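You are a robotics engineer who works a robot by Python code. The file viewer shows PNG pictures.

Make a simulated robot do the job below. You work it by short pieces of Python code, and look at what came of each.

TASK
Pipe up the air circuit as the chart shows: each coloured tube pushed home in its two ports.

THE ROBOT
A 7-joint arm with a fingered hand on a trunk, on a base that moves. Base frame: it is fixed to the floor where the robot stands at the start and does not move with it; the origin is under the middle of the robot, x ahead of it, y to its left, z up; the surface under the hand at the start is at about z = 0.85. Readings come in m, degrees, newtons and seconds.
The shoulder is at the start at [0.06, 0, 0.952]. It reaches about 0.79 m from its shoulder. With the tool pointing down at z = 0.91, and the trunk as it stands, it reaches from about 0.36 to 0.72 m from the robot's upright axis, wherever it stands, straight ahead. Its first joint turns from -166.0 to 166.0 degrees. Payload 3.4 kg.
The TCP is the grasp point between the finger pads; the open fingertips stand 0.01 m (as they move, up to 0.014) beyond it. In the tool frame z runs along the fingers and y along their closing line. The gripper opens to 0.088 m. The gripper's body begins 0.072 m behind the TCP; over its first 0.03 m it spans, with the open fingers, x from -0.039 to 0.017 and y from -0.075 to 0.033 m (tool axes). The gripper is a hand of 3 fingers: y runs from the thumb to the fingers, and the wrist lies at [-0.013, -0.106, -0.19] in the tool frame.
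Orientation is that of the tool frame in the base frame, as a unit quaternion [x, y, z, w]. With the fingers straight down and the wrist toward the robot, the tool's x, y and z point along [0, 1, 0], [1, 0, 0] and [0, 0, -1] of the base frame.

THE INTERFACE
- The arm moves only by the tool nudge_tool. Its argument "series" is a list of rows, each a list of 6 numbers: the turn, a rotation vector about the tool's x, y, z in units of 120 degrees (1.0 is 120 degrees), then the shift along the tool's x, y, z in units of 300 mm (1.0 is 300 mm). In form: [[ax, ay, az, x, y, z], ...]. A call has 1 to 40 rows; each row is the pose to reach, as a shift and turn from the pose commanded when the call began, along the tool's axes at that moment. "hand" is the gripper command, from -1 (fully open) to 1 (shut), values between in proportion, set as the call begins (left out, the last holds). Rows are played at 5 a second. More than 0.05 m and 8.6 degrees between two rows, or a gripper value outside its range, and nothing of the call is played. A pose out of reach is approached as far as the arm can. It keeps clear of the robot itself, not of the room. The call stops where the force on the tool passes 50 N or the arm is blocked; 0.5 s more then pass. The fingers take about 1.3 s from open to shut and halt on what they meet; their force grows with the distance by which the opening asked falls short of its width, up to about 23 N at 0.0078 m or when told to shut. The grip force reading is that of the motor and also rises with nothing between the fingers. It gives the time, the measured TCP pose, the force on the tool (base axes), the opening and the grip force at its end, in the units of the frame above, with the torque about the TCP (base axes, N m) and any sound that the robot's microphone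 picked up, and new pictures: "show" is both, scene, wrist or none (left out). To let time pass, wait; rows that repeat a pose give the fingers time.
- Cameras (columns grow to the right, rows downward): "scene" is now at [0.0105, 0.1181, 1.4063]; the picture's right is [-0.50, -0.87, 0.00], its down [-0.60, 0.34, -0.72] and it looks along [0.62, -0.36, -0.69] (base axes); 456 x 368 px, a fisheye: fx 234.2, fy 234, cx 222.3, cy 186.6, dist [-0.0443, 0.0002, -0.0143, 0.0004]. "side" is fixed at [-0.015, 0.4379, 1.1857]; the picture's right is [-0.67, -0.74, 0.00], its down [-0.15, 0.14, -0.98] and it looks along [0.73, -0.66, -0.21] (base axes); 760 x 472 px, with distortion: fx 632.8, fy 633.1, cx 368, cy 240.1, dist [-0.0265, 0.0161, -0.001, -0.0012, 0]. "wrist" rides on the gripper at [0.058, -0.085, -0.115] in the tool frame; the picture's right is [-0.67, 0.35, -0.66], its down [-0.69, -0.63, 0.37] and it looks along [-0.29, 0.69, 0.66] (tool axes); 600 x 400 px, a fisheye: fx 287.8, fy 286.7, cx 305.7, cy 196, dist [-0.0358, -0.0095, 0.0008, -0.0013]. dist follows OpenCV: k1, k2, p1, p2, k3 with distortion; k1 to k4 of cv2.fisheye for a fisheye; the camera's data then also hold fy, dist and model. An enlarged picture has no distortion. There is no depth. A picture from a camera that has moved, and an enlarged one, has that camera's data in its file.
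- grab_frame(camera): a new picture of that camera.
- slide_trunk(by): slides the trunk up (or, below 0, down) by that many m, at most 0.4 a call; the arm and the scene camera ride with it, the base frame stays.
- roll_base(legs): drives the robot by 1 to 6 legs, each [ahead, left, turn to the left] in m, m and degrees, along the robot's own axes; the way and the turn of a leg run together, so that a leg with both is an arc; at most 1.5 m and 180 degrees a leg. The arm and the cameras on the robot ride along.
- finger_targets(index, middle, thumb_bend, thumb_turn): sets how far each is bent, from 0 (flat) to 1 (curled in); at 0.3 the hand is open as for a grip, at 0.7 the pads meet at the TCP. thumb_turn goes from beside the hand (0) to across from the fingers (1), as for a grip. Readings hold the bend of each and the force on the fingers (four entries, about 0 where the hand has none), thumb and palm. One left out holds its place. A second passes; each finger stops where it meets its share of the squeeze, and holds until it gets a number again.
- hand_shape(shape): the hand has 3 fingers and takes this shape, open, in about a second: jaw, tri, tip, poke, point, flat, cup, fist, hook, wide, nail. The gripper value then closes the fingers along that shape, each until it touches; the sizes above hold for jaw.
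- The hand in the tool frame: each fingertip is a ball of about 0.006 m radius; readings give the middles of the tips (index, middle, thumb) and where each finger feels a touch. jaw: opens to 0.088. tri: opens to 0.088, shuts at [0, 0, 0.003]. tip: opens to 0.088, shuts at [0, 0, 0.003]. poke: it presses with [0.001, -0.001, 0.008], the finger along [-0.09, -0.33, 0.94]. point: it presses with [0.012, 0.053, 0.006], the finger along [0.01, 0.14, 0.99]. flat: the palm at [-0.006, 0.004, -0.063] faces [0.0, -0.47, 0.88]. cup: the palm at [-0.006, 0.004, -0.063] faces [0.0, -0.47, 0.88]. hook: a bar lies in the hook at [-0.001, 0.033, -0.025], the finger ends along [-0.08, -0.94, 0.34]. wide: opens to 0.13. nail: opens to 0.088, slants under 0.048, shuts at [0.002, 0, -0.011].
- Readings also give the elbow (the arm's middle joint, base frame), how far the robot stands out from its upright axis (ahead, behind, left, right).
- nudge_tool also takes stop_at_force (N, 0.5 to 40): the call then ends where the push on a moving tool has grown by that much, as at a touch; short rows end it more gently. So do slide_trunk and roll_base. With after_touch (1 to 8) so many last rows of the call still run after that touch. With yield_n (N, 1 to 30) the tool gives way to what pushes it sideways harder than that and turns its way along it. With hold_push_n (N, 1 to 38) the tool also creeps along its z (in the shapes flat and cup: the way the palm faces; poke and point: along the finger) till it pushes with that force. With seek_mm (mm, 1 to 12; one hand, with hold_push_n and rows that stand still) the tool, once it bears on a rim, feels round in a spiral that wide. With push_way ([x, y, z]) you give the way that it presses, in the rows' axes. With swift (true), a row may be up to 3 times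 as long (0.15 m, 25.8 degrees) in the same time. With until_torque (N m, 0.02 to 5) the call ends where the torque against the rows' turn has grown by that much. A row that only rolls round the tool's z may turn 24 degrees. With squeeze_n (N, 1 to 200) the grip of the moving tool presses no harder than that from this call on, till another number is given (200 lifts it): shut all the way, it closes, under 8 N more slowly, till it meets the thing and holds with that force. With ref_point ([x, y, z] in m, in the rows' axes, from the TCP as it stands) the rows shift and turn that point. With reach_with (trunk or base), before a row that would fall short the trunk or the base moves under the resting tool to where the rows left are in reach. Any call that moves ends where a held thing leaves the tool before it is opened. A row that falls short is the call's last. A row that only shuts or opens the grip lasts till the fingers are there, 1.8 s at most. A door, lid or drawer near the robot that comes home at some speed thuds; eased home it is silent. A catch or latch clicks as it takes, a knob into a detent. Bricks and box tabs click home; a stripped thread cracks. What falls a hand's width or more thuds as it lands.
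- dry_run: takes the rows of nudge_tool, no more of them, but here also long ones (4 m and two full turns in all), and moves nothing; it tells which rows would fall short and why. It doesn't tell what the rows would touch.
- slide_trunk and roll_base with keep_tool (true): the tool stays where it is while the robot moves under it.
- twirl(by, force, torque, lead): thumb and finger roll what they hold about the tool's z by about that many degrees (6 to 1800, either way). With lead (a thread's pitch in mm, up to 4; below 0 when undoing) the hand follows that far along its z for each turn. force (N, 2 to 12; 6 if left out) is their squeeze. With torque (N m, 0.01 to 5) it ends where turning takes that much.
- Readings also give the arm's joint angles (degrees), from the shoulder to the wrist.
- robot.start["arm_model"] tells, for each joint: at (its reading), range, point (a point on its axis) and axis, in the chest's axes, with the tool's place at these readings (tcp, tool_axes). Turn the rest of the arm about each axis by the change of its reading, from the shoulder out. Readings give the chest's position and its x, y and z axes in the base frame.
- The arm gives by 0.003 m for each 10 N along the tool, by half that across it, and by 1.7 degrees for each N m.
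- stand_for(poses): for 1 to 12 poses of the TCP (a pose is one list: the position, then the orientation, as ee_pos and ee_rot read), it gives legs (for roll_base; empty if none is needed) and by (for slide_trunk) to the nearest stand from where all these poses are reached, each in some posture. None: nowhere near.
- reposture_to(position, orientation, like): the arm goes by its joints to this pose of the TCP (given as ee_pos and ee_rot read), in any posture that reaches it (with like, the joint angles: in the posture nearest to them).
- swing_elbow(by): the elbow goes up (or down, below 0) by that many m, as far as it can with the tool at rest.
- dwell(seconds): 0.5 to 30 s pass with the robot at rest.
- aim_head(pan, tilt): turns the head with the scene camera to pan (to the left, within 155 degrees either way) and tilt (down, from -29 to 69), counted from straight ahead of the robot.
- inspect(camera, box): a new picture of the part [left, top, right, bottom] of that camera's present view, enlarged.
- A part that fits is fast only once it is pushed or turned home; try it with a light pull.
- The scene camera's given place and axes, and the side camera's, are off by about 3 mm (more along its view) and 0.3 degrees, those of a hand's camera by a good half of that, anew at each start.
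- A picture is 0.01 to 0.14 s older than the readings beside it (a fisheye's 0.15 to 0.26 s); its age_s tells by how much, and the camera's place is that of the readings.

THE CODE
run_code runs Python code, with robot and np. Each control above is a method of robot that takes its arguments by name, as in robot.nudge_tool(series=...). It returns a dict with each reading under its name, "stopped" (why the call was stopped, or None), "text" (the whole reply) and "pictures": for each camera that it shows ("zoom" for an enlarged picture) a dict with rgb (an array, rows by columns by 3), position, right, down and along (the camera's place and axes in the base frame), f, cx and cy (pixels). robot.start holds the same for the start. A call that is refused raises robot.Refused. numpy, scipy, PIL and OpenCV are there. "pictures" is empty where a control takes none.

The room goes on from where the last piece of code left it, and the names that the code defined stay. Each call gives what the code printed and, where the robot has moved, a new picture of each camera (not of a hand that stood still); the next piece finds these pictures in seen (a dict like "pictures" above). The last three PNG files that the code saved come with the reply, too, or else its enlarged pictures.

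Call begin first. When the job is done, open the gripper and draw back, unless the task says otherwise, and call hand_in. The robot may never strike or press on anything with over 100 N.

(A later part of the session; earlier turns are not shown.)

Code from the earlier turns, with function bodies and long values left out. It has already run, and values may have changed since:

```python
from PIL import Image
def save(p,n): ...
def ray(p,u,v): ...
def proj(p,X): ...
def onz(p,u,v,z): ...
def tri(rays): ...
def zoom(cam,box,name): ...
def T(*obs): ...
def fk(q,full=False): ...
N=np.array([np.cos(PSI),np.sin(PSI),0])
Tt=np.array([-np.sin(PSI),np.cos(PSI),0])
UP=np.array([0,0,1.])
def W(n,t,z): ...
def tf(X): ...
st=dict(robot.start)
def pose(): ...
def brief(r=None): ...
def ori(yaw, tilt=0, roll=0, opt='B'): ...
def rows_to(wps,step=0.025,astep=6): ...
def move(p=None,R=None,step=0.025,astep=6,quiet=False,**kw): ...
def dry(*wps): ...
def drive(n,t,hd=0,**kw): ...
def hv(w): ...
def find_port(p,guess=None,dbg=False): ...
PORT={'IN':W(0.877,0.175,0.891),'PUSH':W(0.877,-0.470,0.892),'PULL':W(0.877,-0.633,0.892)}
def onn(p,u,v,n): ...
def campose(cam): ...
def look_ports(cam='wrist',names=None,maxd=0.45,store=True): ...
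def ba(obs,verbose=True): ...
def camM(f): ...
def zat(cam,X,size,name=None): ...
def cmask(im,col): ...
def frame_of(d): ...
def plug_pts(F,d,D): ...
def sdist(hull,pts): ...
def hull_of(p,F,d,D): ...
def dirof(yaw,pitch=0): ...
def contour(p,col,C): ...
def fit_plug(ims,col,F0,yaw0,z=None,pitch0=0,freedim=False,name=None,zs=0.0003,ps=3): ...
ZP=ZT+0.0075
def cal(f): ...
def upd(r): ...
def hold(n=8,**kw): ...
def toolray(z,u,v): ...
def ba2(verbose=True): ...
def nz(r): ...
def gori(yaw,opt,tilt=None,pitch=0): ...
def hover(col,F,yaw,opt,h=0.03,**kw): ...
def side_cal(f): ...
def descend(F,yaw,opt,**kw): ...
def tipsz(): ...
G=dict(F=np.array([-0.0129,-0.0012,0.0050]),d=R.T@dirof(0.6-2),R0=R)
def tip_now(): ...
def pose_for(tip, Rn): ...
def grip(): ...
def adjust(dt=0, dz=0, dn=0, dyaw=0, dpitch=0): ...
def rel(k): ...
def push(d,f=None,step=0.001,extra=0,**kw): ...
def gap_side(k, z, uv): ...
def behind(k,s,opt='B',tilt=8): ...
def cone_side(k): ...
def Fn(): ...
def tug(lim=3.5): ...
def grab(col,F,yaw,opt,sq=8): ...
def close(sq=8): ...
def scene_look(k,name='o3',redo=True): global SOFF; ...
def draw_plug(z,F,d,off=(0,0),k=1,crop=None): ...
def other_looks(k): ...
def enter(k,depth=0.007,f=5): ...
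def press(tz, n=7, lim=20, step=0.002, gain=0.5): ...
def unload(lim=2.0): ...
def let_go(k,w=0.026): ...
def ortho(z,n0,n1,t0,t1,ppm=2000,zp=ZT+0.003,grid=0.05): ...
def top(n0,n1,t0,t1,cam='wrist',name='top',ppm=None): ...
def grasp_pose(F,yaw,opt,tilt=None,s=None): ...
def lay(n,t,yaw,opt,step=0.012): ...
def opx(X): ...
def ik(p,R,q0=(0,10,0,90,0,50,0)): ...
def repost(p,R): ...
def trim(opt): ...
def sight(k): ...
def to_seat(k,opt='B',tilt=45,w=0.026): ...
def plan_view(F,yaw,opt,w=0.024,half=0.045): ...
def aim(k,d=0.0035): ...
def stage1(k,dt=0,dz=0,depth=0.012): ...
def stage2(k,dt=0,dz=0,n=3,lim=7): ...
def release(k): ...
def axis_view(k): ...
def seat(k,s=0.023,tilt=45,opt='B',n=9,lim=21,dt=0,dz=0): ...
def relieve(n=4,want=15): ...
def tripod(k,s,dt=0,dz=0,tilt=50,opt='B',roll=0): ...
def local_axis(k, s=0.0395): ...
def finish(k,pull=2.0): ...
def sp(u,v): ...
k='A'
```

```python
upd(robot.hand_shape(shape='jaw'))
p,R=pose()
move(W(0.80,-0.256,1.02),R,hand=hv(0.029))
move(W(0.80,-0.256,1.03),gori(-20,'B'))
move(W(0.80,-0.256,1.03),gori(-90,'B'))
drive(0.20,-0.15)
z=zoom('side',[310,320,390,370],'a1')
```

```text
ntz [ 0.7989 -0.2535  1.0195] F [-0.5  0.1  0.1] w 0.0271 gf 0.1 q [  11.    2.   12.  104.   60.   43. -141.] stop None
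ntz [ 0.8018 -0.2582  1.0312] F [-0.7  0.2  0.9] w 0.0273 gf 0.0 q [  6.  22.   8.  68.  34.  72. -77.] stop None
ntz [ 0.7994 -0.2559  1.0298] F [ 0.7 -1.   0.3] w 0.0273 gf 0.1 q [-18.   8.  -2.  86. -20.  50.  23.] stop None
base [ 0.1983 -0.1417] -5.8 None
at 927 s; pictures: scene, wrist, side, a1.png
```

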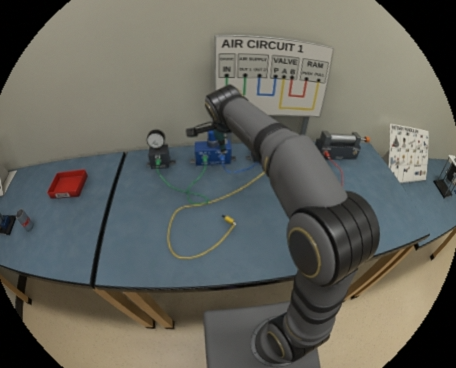

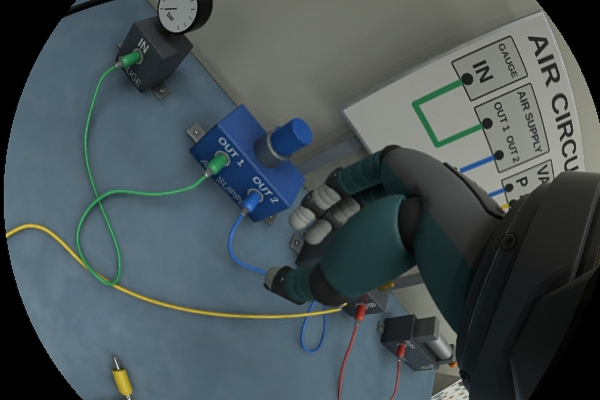

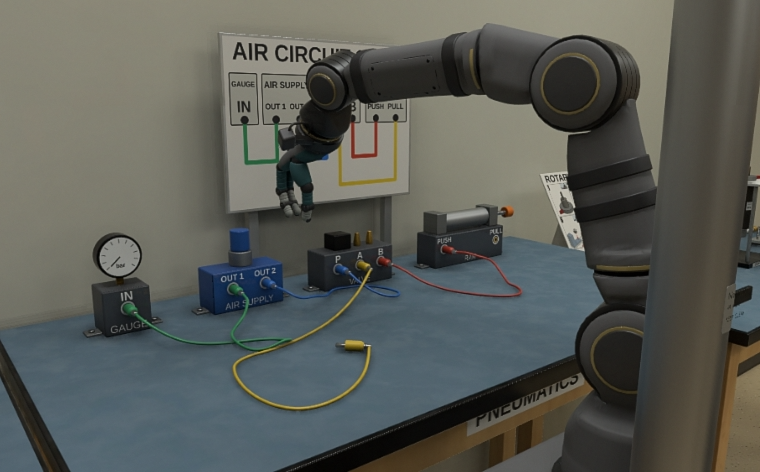

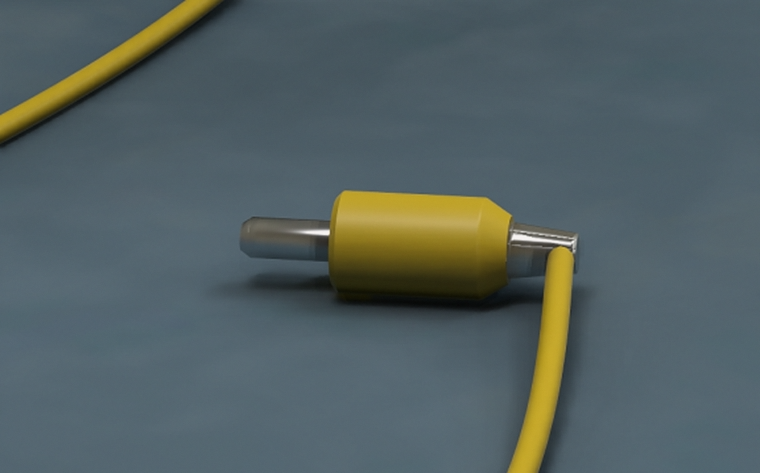

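```python
zc=side_cal(z)
a2,b2=sp(241,238),sp(577,253); yaw=np.degrees(np.arctan2(a2[1]-b2[1],a2[0]-b2[0])); f2=b2+(a2-b2)/np.linalg.norm(a2-b2)*0.0352; print(yaw,f2)
F=W(f2[0],f2[1],ZP)
drive(0.07,-0.12)
pg,Rg=grasp_pose(F,yaw,'A')
print(dry((pg+UP*0.15,Rg),(pg+UP*0.07,Rg),(pg,Rg)))
move(pg+UP*0.15,Rg)
move(pg+UP*0.07,Rg)
F,yaw=hover('yellow',F,yaw,'A',h=0.04)
```

```text
46.01998538680844 [ 0.6261 -0.0431  0.857 ]
base [ 0.0675 -0.1203] -4.8 None
every row is in reach
fingertips at the last pose, as now bent (base frame): [[0.63, -0.116, 0.86], [0.62, -0.126, 0.858], [0.6, -0.089, 0.857]]
ntz [ 0.6216 -0.0527  1.0111] F [ 0.1  0.4 -0.1] w 0.0273 gf 0.0 q [-24.  13.  -8.  84. -34.  62.  74.] stop None
ntz [ 0.618  -0.0498  0.9305] F [ 0.1  0.2 -0.3] w 0.0273 gf 0.2 q [-25.  15.  -8.  96. -40.  50.  84.] stop None
ntz [ 0.6187 -0.0511  0.9021] F [ 0.  -0.3 -0.5] w 0.0273 gf 0.1 q [-26.  18.  -9.  99. -42.  46.  88.] stop None
F [ 0.6248 -0.0424  0.8569] yaw 45.7 pitch 0.0 cost 3.1
at 934 s; pictures: scene, wrist, side, hv.png
```

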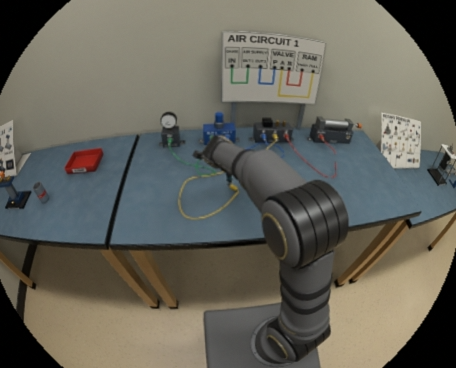

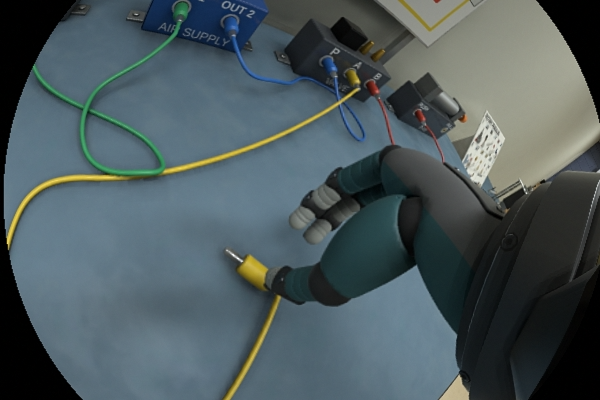

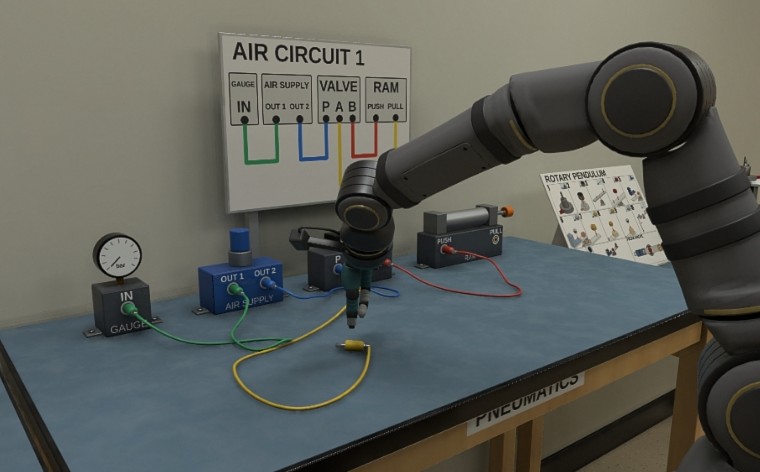

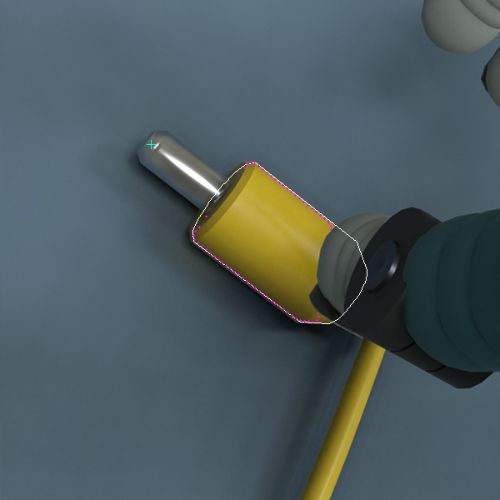

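```python
grab('yellow',F,yaw,'A')
```

```text
ntz [ 0.6182 -0.0507  0.8612] F [-0.1  0.3  1.4] w 0.0275 gf 0.1 q [-27.  21. -10. 102. -46.  42.  95.] stop stopped in row 10: the force on the tool changed by as much as was asked; the commanded pose now lies on the row's line, as far along as the tool got
 tips [[0.0044, 0.0199, 0.0031], [-0.0094, 0.0198, 0.0029], [-0.0001, -0.0201, 0.0032]] touch [None, None, [-0.0051, -0.0216, 0.0099]] ff [0.0, 0.0, 0.0, 0.0, 1.0, 0.0]
F [ 0.6264 -0.0434  0.8569] yaw 43.8 pitch 0.0 cost 8.8 
 F in tool [0.0104 0.0005 0.0054] yaw 43.830773935771774
at 937 s; pictures: scene, wrist, side, g0.png
```

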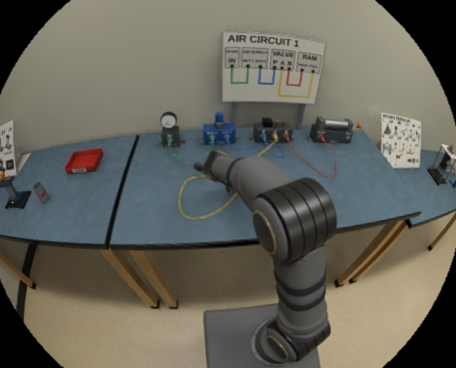

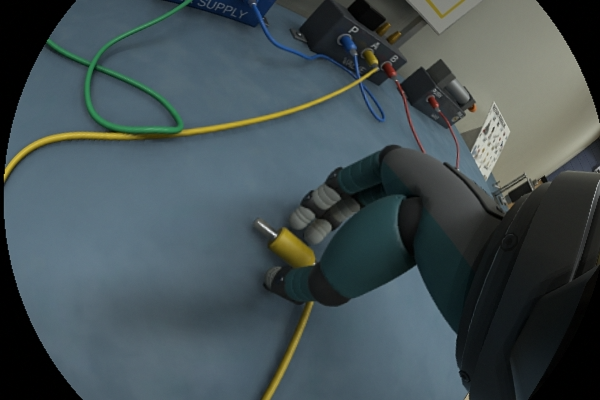

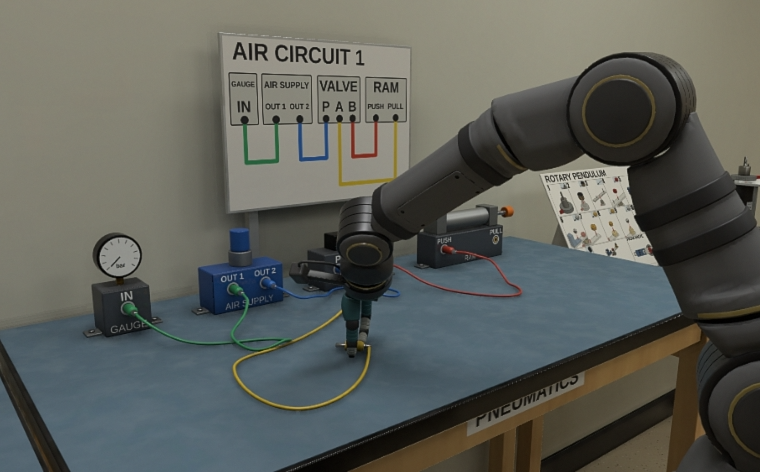

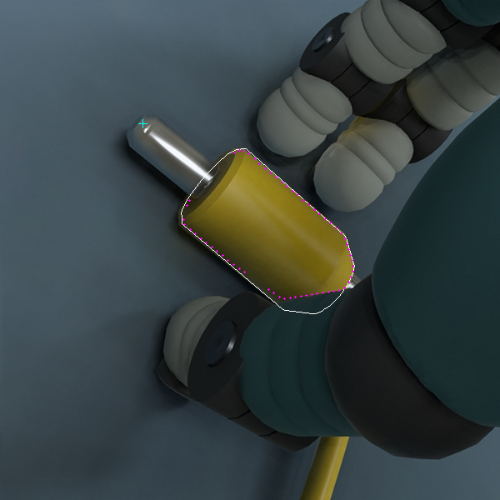

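```python
trim('A'); close()
p,R=pose(); move(p+UP*0.025,R,step=0.008); grip()
move(W(0.61,-0.10,0.93),gori(20,'A'),step=0.012,astep=4); grip()
move(W(0.60,-0.22,0.94),gori(0,'A'),step=0.015,astep=4); grip()
```

```text
ntz [ 0.6172 -0.05    0.8611] F [-1.   0.2  3.9] w 0.0103 gf 8.0 q [-27.  21. -10. 102. -46.  42.  95.] stop None
 tips [[0.0053, 0.0104, 0.0034], [-0.0091, 0.0112, 0.0028], [-0.0006, -0.0121, 0.0034]] touch [[0.0053, 0.0074, 0.003], [-0.0084, 0.0059, 0.0029], [-0.0018, -0.0102, 0.0036]] ff [4.8, 2.5, 0.0, 0.0, 9.7, 0.0]
 G [ 0.0104 -0.0003  0.0054] [0.9941 0.0298 0.1041]
ntz [ 0.6187 -0.0503  0.885 ] F [0.2 0.6 0.7] w 0.0102 gf 8.0 q [-26.  19. -10. 100. -43.  45.  92.] stop None
 w 0.0102 tips [[0.0053, 0.0104, 0.0034], [-0.0091, 0.0112, 0.0028], [-0.0006, -0.0121, 0.0034]] touch [[0.0056, 0.0073, 0.0042], [-0.0087, 0.0067, 0.0028], [-0.0006, -0.0076, 0.0015]] ff [4.9, 2.6, 0.1, 0.1, 7.4, 0.1]
ntz [ 0.6086 -0.0995  0.9299] F [ 0.3 -0.2 -0.5] w 0.0102 gf 7.8 q [-26.  20. -13.  90. -38.  65. 101.] stop None
 w 0.0102 tips [[0.0053, 0.0104, 0.0034], [-0.0091, 0.0112, 0.0028], [-0.0006, -0.0121, 0.0034]] touch [[0.0049, 0.0074, 0.0038], [-0.0093, 0.008, 0.0031], [-0.0004, -0.0082, 0.0017]] ff [4.7, 2.6, 0.1, 0.1, 7.4, 0.1]
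ntz [ 0.6017 -0.2197  0.9379] F [ 0.2  0.2 -0.1] w 0.009 gf 8.1 q [-17.  24. -20.  84. -34.  70. 102.] stop None
 w 0.009 tips [[0.0053, 0.0104, 0.0034], [-0.0091, 0.0112, 0.0028], [0.0005, -0.0128, 0.0033]] touch [[0.0045, 0.0055, 0.0027], [-0.0091, 0.0075, 0.0031], [-0.0004, -0.008, 0.003]] ff [5.4, 2.7, 0.1, 0.0, 8.2, 0.0]
at 946 s; pictures: scene, wrist, side
```

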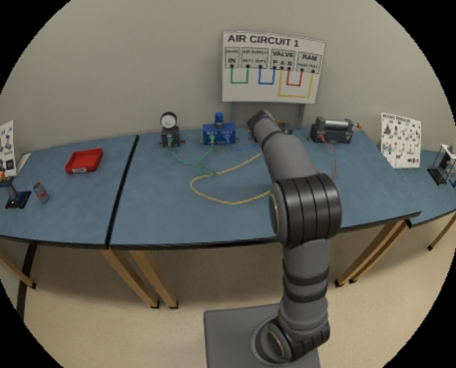

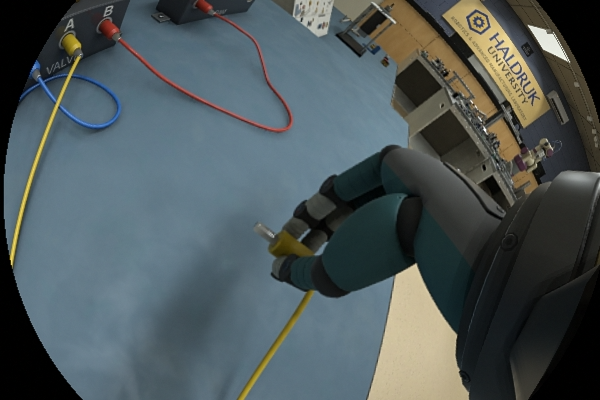

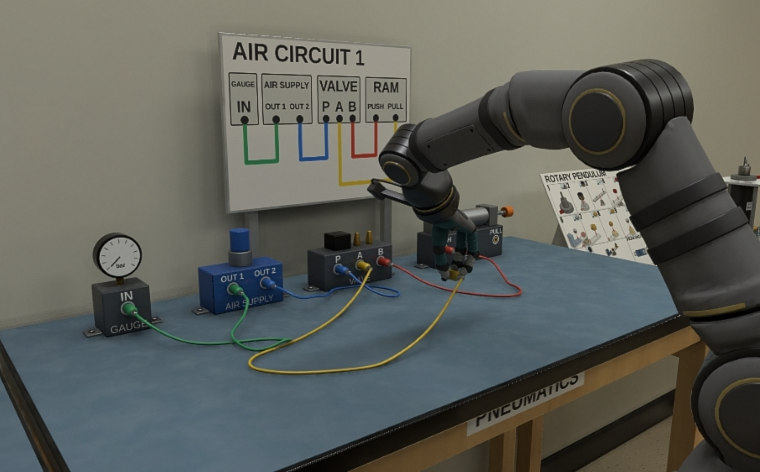

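```python
drive(0.07,-0.43); grip()
move(W(0.62,-0.60,0.95),gori(0,'A'),step=0.015); grip()
```

```text
base [ 0.0744 -0.4395] -4.6 None
 w 0.0095 tips [[0.0053, 0.0104, 0.0034], [-0.0091, 0.0112, 0.0028], [0.0011, -0.0115, 0.003]] touch [[0.0059, 0.0069, 0.0033], [-0.0087, 0.0065, 0.0029], [0.0016, -0.0085, 0.0031]] ff [5.9, 2.3, 0.1, 0.0, 8.2, 0.1]
ntz [ 0.619  -0.6006  0.9505] F [ 0.5 -0.6  0.6] w 0.011 gf 8.2 q [ -9.  28. -21.  76. -31.  68.  92.] stop None
 w 0.011 tips [[0.0053, 0.0104, 0.0034], [-0.0091, 0.0112, 0.0028], [0.0006, -0.0133, 0.0023]] touch [[0.0052, 0.0061, 0.0036], [-0.0093, 0.0068, 0.0033], [0.0002, -0.0085, 0.0016]] ff [5.1, 2.8, 0.0, 0.1, 7.9, 0.0]
at 950 s; pictures: scene, wrist, side
```

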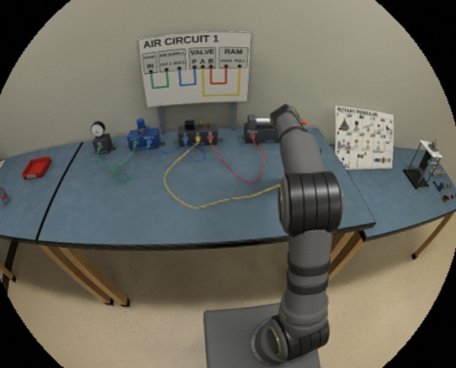

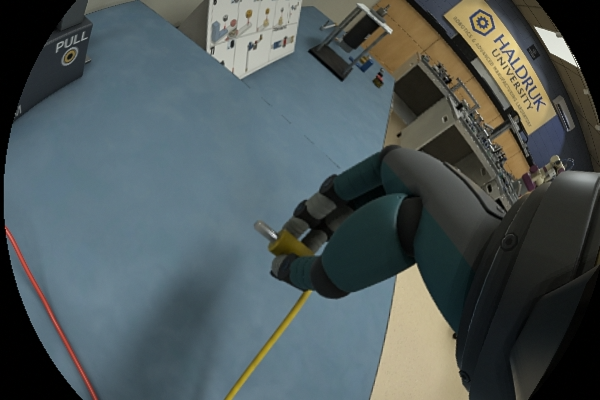

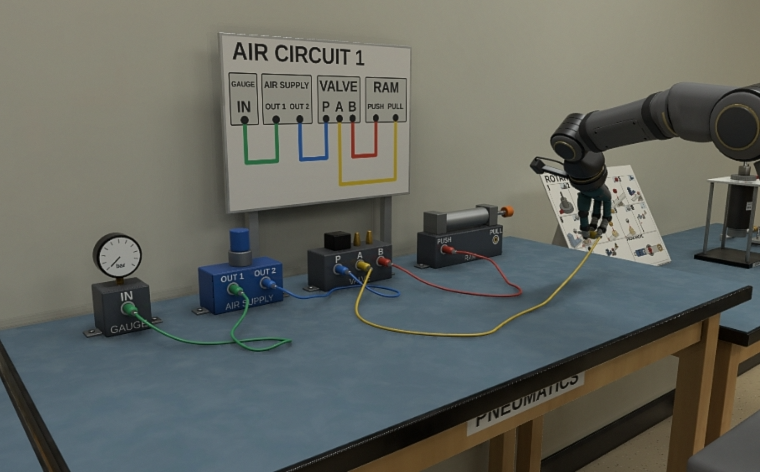

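```python
k='PULL'
move(W(0.60,-0.63,0.95),gori(0,'A'),step=0.015)
drive(0.254,-0.44); grip()
print(dry((PORT[k]-N*0.06,gori(0,'A')),(PORT[k]-N*0.012,gori(0,'A')),(PORT[k]-N*0.04+UP*0.035,ori(0,45,0,'A')),(PORT[k]-N*0.025,ori(0,46,0,'A')),(PORT[k]-N*0.01,ori(0,46,0,'A'))))
p,R=pose_for(PORT[k]-N*0.075+UP*0.0,gori(0,'A')); move(p,R,step=0.012)
try: sight(k)
except Exception as e: print('sight',e)
other_looks(k)
```

```text
ntz [ 0.6014 -0.6281  0.9495] F [-0.  -0.9  0.5] w 0.011 gf 8.5 q [ -7.  25. -23.  81. -32.  64.  90.] stop None
base [ 0.2533 -0.4366] -4.6 None
 w 0.0106 tips [[0.0053, 0.0104, 0.0034], [-0.0091, 0.0112, 0.0028], [0.0006, -0.0133, 0.0023]] touch [[0.0048, 0.0061, 0.0033], [-0.0089, 0.006, 0.0029], [0.0002, -0.0083, 0.002]] ff [5.3, 2.3, 0.0, 0.0, 7.6, 0.0]
every row is in reach
fingertips at the last pose, as now bent (base frame): [[0.818, -0.716, 0.891], [0.808, -0.716, 0.881], [0.816, -0.693, 0.888]]
ntz [ 0.7807 -0.6336  0.8944] F [0.3 0.2 1.1] w 0.0106 gf 8.5 q [ -7.  27. -24.  89. -34.  55.  95.] stop None
 sight PULL [ 0.  -1.3 -3.8]
at 954 s; pictures: scene, wrist, side, o1.png, o2.png
```

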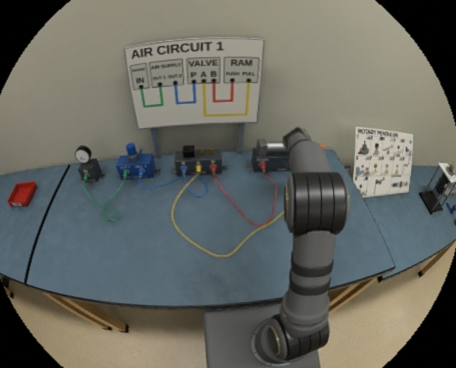

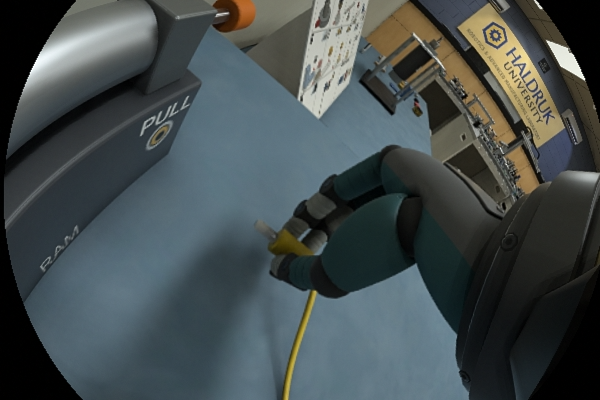

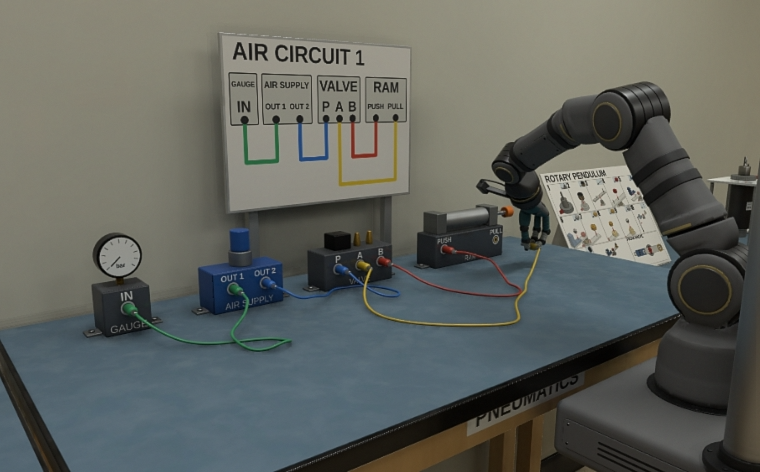

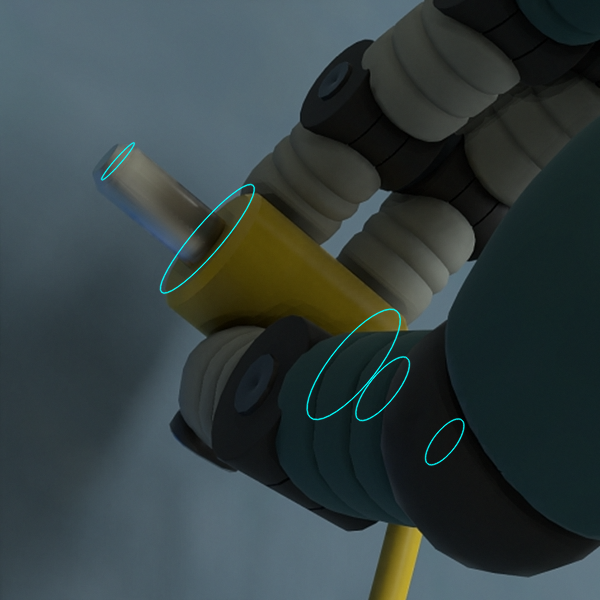

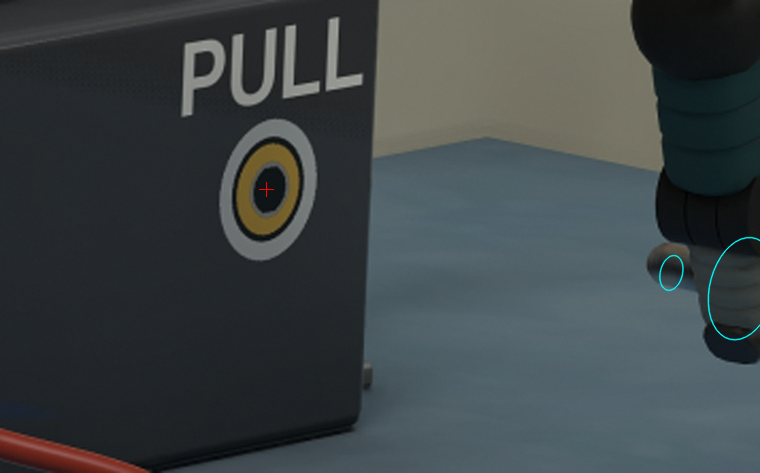

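```python
p,R=pose_for(PORT[k]-N*0.026,gori(0,'A')); move(p,R,step=0.01); rel(k); grip()
other_looks(k)
zs=side_cal(zat('side',PORT[k]-N*0.02,0.09))
for nm,d in (('t',Tt),('z',UP),('n',N)): print(nm,np.round(np.array(proj(zs,PORT[k]-N*0.02+d*0.001))-np.array(proj(zs,PORT[k]-N*0.02)),2))
p,R=pose(); Fw=p+R@G['F']
zw=zat('wrist',Fw,0.06)
for nm,d in (('t',Tt),('z',UP),('n',N)): print(nm,np.round(np.array(proj(zw,Fw+d*0.001))-np.array(proj(zw,Fw)),2))
```

```text
ntz [ 0.829  -0.6346  0.8932] F [ 0.5 -0.3  0. ] w 0.0106 gf 8.0 q [ -4.  38. -21.  72. -29.  60.  91.] stop None
 tip-port mm [-26.1  -0.7  -0.6] axis [ 1.     -0.0032 -0.0052]
 w 0.0106 tips [[0.0053, 0.0104, 0.0034], [-0.0091, 0.0112, 0.0028], [0.0006, -0.0133, 0.0023]] touch [[0.0058, 0.006, 0.0031], [-0.0092, 0.0065, 0.003], [-0.0001, -0.0076, 0.002]] ff [5.3, 2.4, 0.0, 0.0, 7.6, 0.0]
t [-4.6   0.87]
z [ 0.3 -6.7]
n [-5.27 -1.15]
t [-3.89  6.48]
z [ 5.08 -3.53]
n [-6.95 -5.97]
at 956 s; pictures: scene, wrist, side, o1.png, o2.png
```

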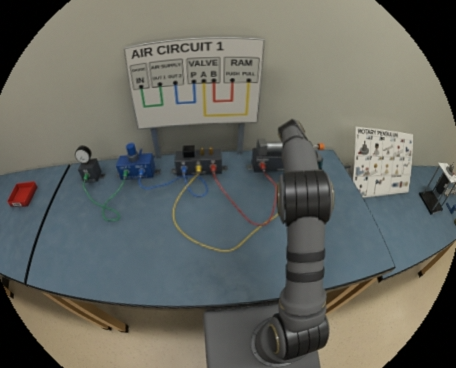

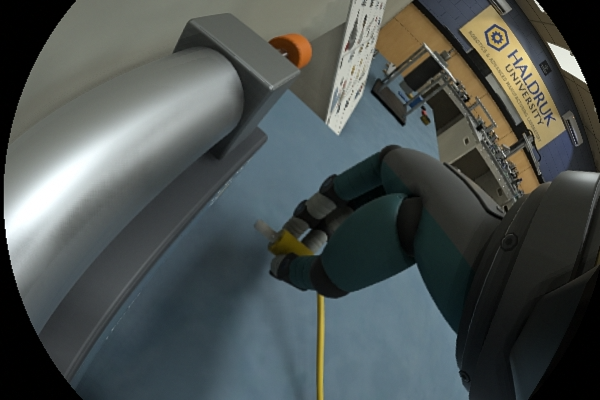

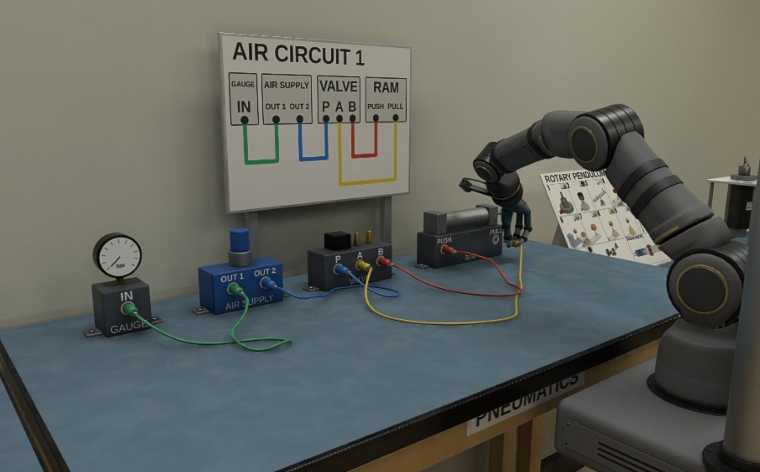

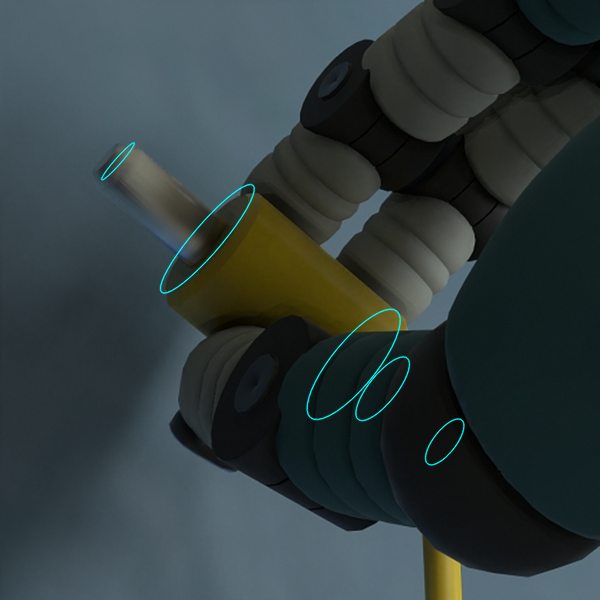

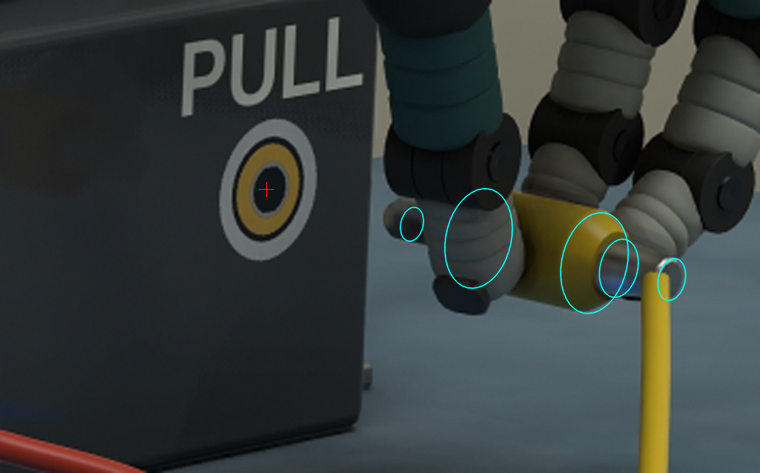

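```python
adjust(dt=1.4,dz=1.4,dyaw=0.8,dpitch=0.8)
p,R=pose_for(PORT[k]-N*0.012,gori(0,'A')); move(p,R,step=0.007)
aim(k,0.004)
other_looks(k)
```

```text
ntz [ 0.843  -0.6339  0.8916] F [0.4 0.8 0.3] w 0.0106 gf 9.1 q [ -2.  42. -20.  65. -27.  63.  89.] stop None
ntz [ 0.8513 -0.6361  0.893 ] F [ 0.5 -0.1 -0.5] w 0.0102 gf 8.0 q [ -1.  45. -20.  60. -26.  65.  88.] stop None
 tip-port mm [-3.8 -0.9  0.3] axis [ 1.      0.0045 -0.003 ]
at 959 s; pictures: scene, wrist, side, o1.png, o2.png
```

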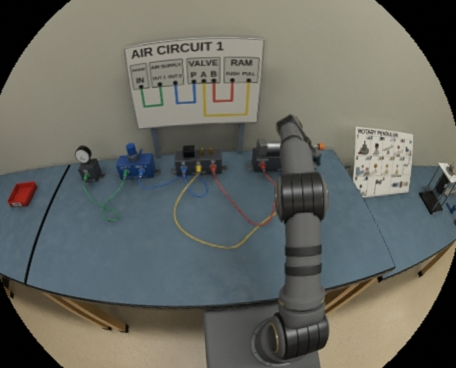

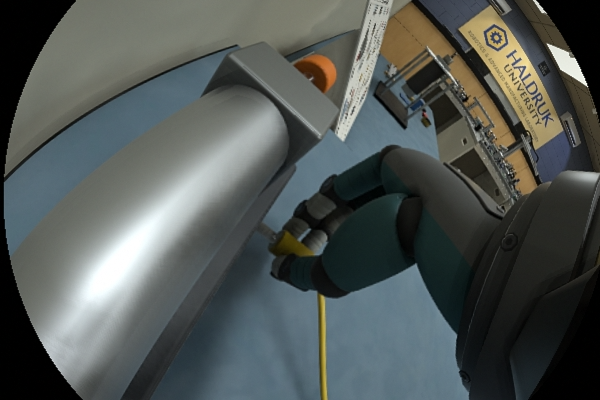

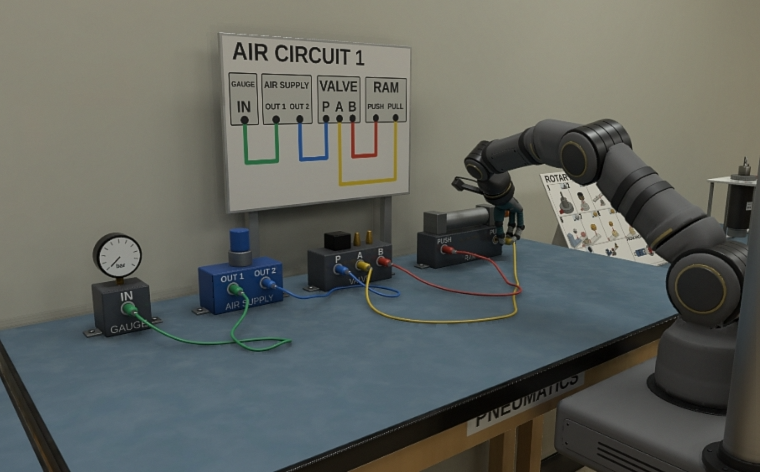

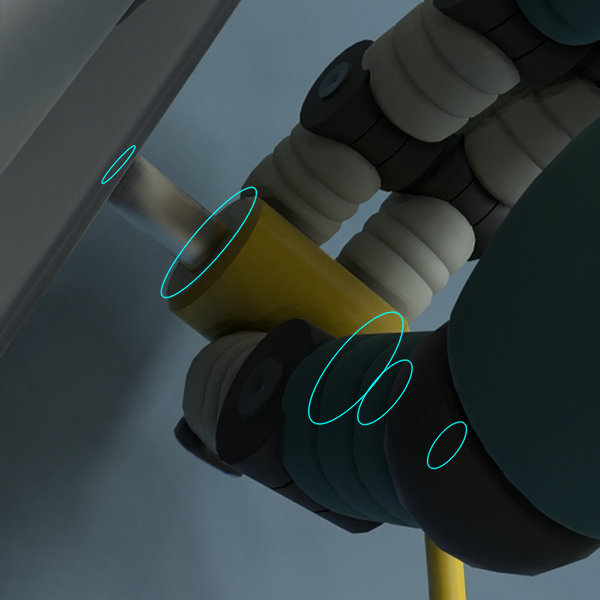

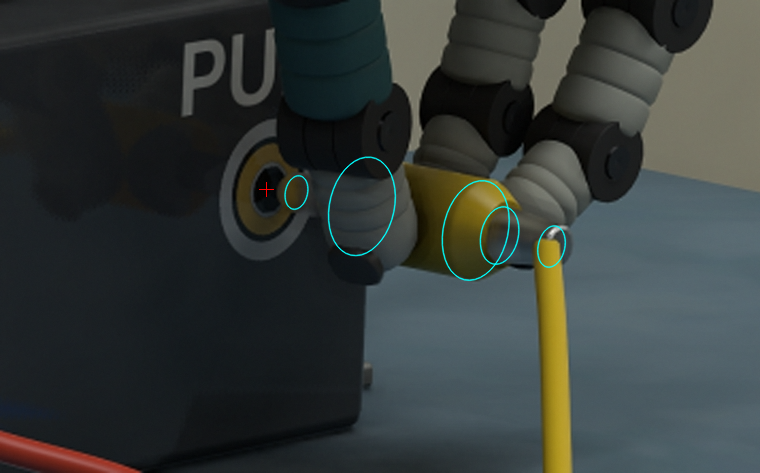

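```python
stage1(k,-0.4,0)
other_looks(k)
```

```text
ntz [ 0.8543 -0.6365  0.8939] F [-3.7 -0.5 -0.4] w 0.0083 gf 7.7 q [ -1.  46. -20.  58. -26.  66.  88.] stop stopped in row 9: the force on the tool changed by as much as was asked; the commanded pose now lies on the row's line, as far along as the tool got
 tip-port mm [-0.9 -1.3  1.2] axis [ 1.      0.0045 -0.003 ]
 w 0.0083 tips [[0.0048, 0.0097, 0.0041], [-0.0091, 0.0112, 0.0028], [-0.0004, -0.0118, 0.0028]] touch [[0.0052, 0.0069, 0.004], [-0.0088, 0.0066, 0.0029], [-0.0013, -0.0076, 0.0035]] ff [5.1, 2.5, 0.1, 0.0, 7.9, 0.0]
at 961 s; pictures: scene, wrist, side, o1.png, o2.png
```

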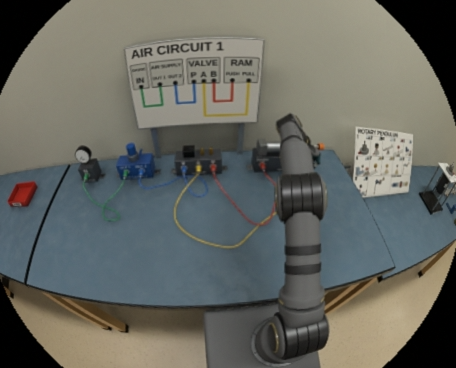

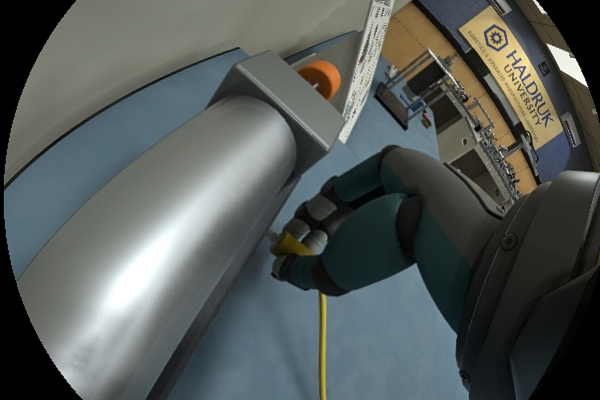

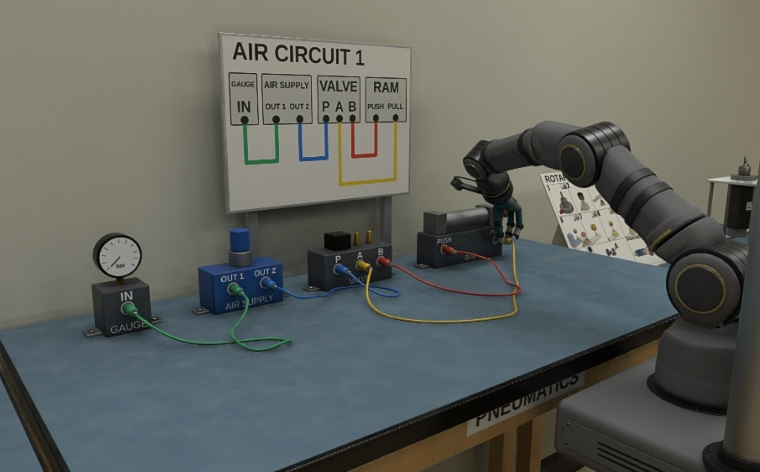

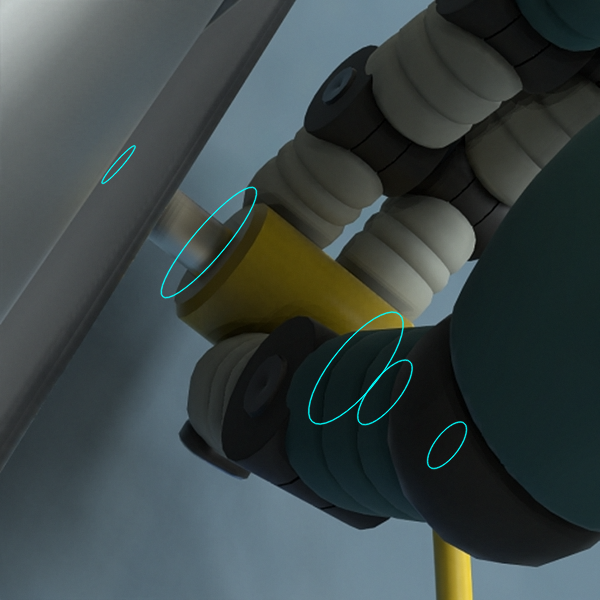

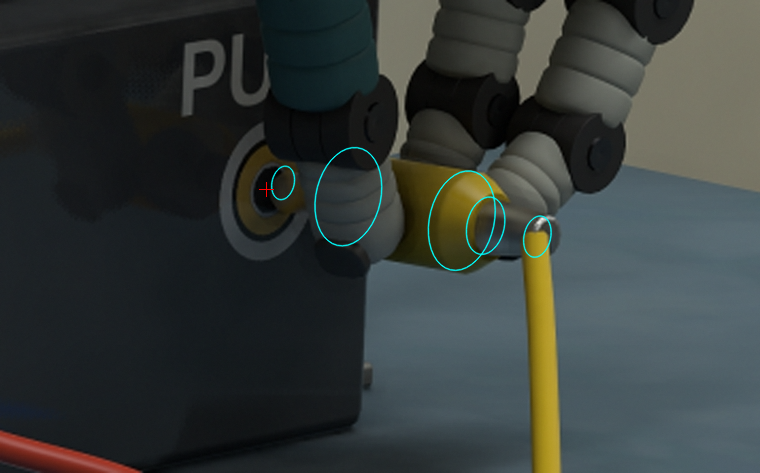

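```python
zs=side_cal(zat('side',PORT[k]-N*0.004,0.06))
im=zs['rgb'].astype(float); im=np.clip(im*2.2,0,255).astype(np.uint8)
Image.fromarray(im).save('a1.png')
print(np.round(proj(zs,PORT[k]),1))
for nm,d in (('t',Tt),('z',UP),('n',N)): print(nm,np.round(np.array(proj(zs,PORT[k]+d*0.001))-np.array(proj(zs,PORT[k])),2))
```

```text
[350.8 212.3]
t [-4.59  0.85]
z [ 0.29 -6.63]
n [-5.15 -1.12]
at 961 s; pictures: a1.png
```

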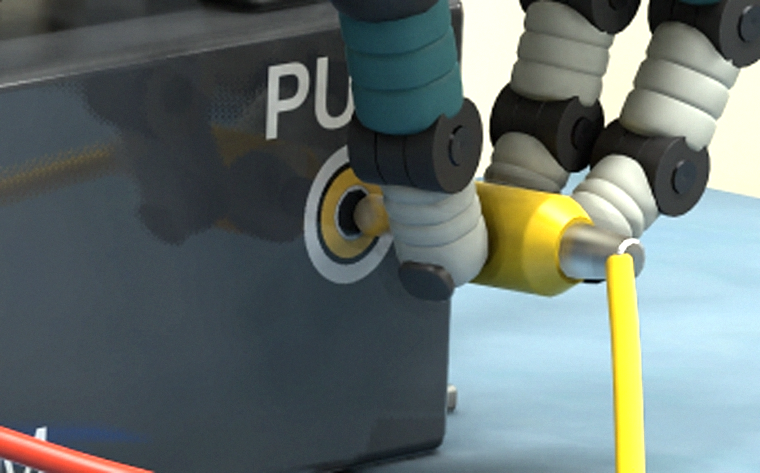

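```python
r=push(-N*0.003,f=8,step=0.001,extra=1)
r=push(Tt*0.0023+UP*0.0002,f=5,step=0.0008,extra=2); rel(k)
zs=side_cal(zat('side',PORT[k]-N*0.004,0.06))
Image.fromarray(np.clip(zs['rgb']*2.2,0,255).astype(np.uint8)).save('a1.png')
```

```text
ntz [ 0.8533 -0.6359  0.8921] F [ 0.2  0.8 -0.2] w 0.0083 gf 8.2 q [ -1.  45. -20.  60. -26.  65.  88.] stop None
ntz [ 0.8528 -0.6329  0.8938] F [ 0.4 -0.4 -0.5] w 0.0083 gf 8.5 q [ -1.  45. -20.  60. -26.  65.  88.] stop None
 tip-port mm [-2.4  2.3  1.1] axis [ 1.      0.0045 -0.001 ]
at 963 s; pictures: scene, wrist, side, a1.png
```

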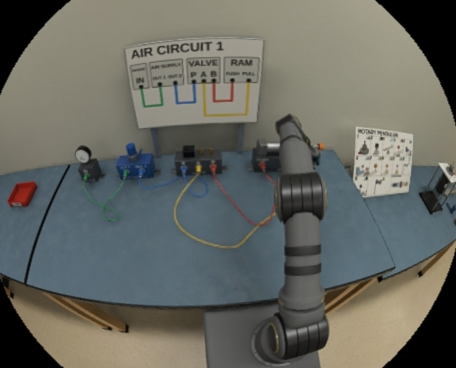

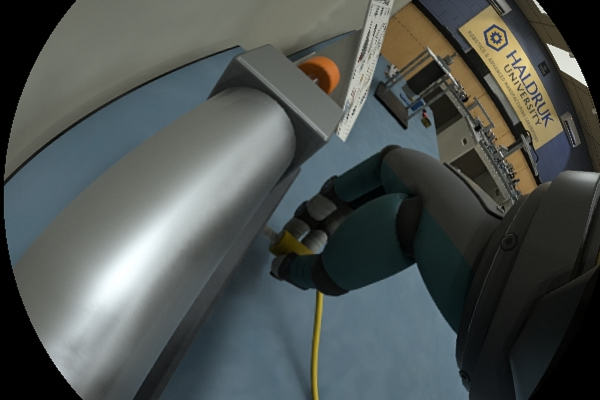

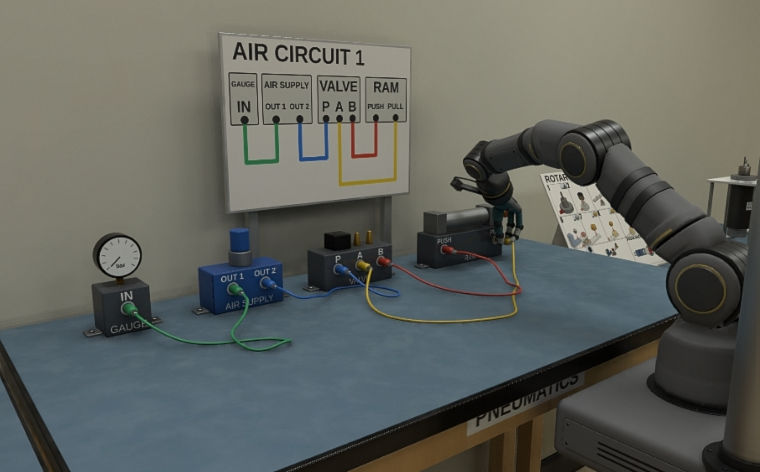

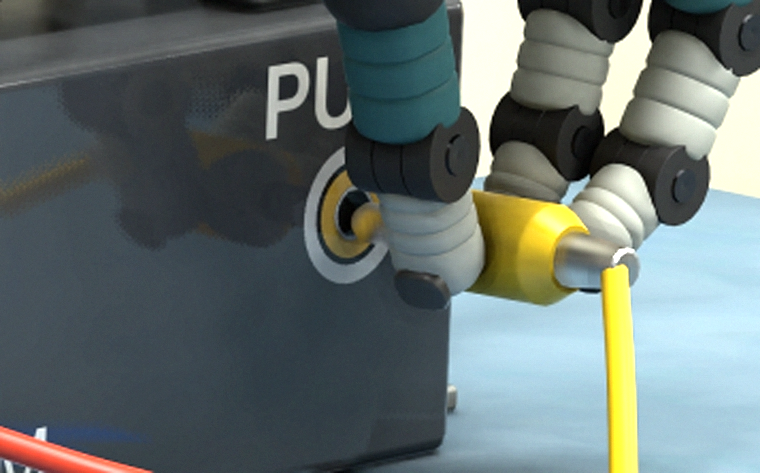

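```python
r=push(UP*0.0011,f=5,step=0.0006,extra=2); rel(k)
r=push(0.011,f=3,step=0.001,extra=0); rel(k); grip()
zs=side_cal(zat('side',PORT[k]-N*0.004,0.06))
Image.fromarray(np.clip(zs['rgb']*2.2,0,255).astype(np.uint8)).save('a1.png')
```

```text
ntz [ 0.8531 -0.6338  0.8952] F [ 0.8 -0.1 -0.2] w 0.0083 gf 8.3 q [ -1.  45. -20.  60. -26.  66.  88.] stop None
 tip-port mm [-2.1  1.4  2.5] axis [ 1.      0.0045 -0.001 ]
ntz [ 0.8577 -0.6337  0.8948] F [-1.8  0.6 -0.1] w 0.0086 gf 7.6 q [ -1.  47. -20.  57. -26.  66.  88.] stop stopped in row 9: the force on the tool changed by as much as was asked; the commanded pose now lies on the row's line, as far along as the tool got
 tip-port mm [2.5 1.5 2.1] axis [ 1.      0.0045 -0.001 ]
 w 0.0086 tips [[0.0051, 0.0115, 0.0039], [-0.0091, 0.0112, 0.0028], [0.0003, -0.0123, 0.0027]] touch [[0.0056, 0.0071, 0.0043], [-0.0088, 0.0068, 0.0028], [0.0009, -0.0078, 0.0033]] ff [5.9, 2.3, 0.0, 0.0, 8.1, 0.0]
at 967 s; pictures: scene, wrist, side, a1.png
```

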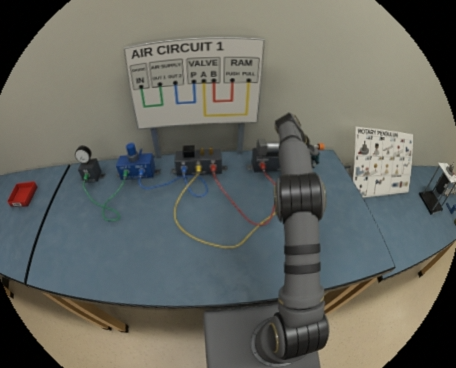

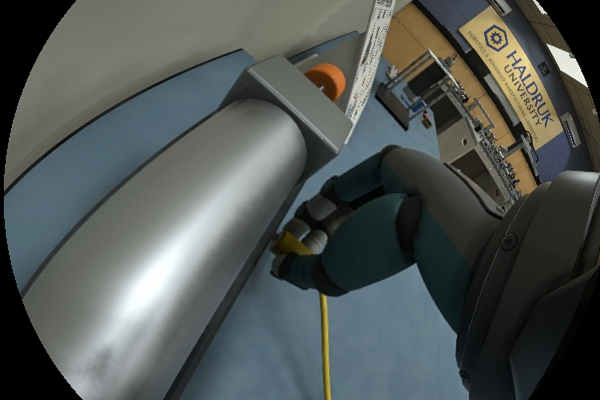

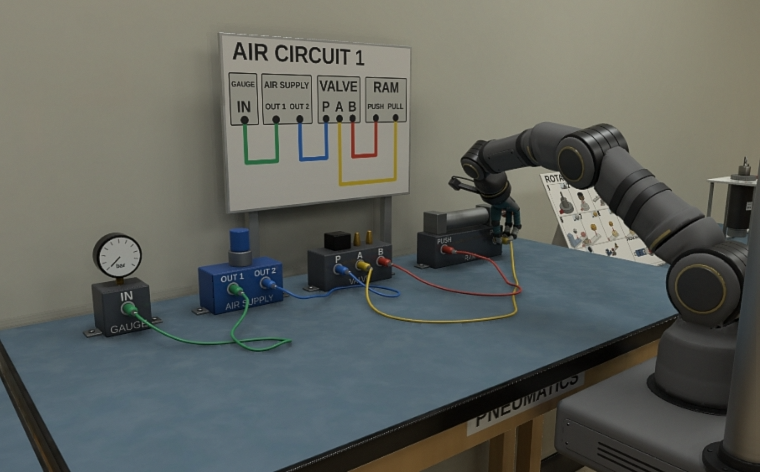

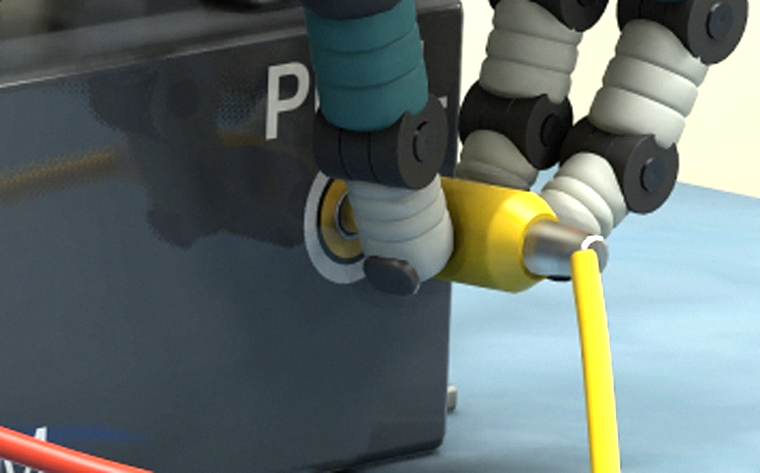

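```python
stage2(k,1.5,1.8,n=2); rel(k)
zs=side_cal(zat('side',PORT[k]-N*0.004,0.06))
Image.fromarray(np.clip(zs['rgb']*2.2,0,255).astype(np.uint8)).save('a1.png')
print(np.round(proj(zs,PORT[k]-N*0.0415),1))
```

```text
ntz [ 0.8595 -0.6331  0.8959] F [-3.1  0.  -2.2] w 0.0102 gf 11.9 q [ -1.  47. -20.  56. -26.  67.  87.] stop None
ntz [ 0.8594 -0.6328  0.8956] F [-5.7 -0.4 -1.7] w 0.0102 gf 12.0 q [ -1.  47. -20.  56. -26.  67.  88.] stop None
ntz [ 0.8608 -0.6332  0.8969] F [-8.5 -0.1 -0.3] w 0.0098 gf 11.9 q [ -1.  48. -20.  55. -26.  68.  88.] stop None
 w 0.0098 tips [[0.0037, 0.0107, 0.0022], [-0.0088, 0.0116, 0.0027], [-0.0004, -0.0113, 0.0017]] touch [[0.0042, 0.0071, 0.0037], [-0.0091, 0.0061, 0.0036], [-0.0016, -0.0076, 0.0024]] ff [7.0, 3.8, 0.0, 0.0, 10.7, 0.0]
 tip-port mm [5.7 1.9 4.3] axis [1.     0.0004 0.0013]
[569.8 260. ]
at 969 s; pictures: scene, wrist, side, a1.png
```

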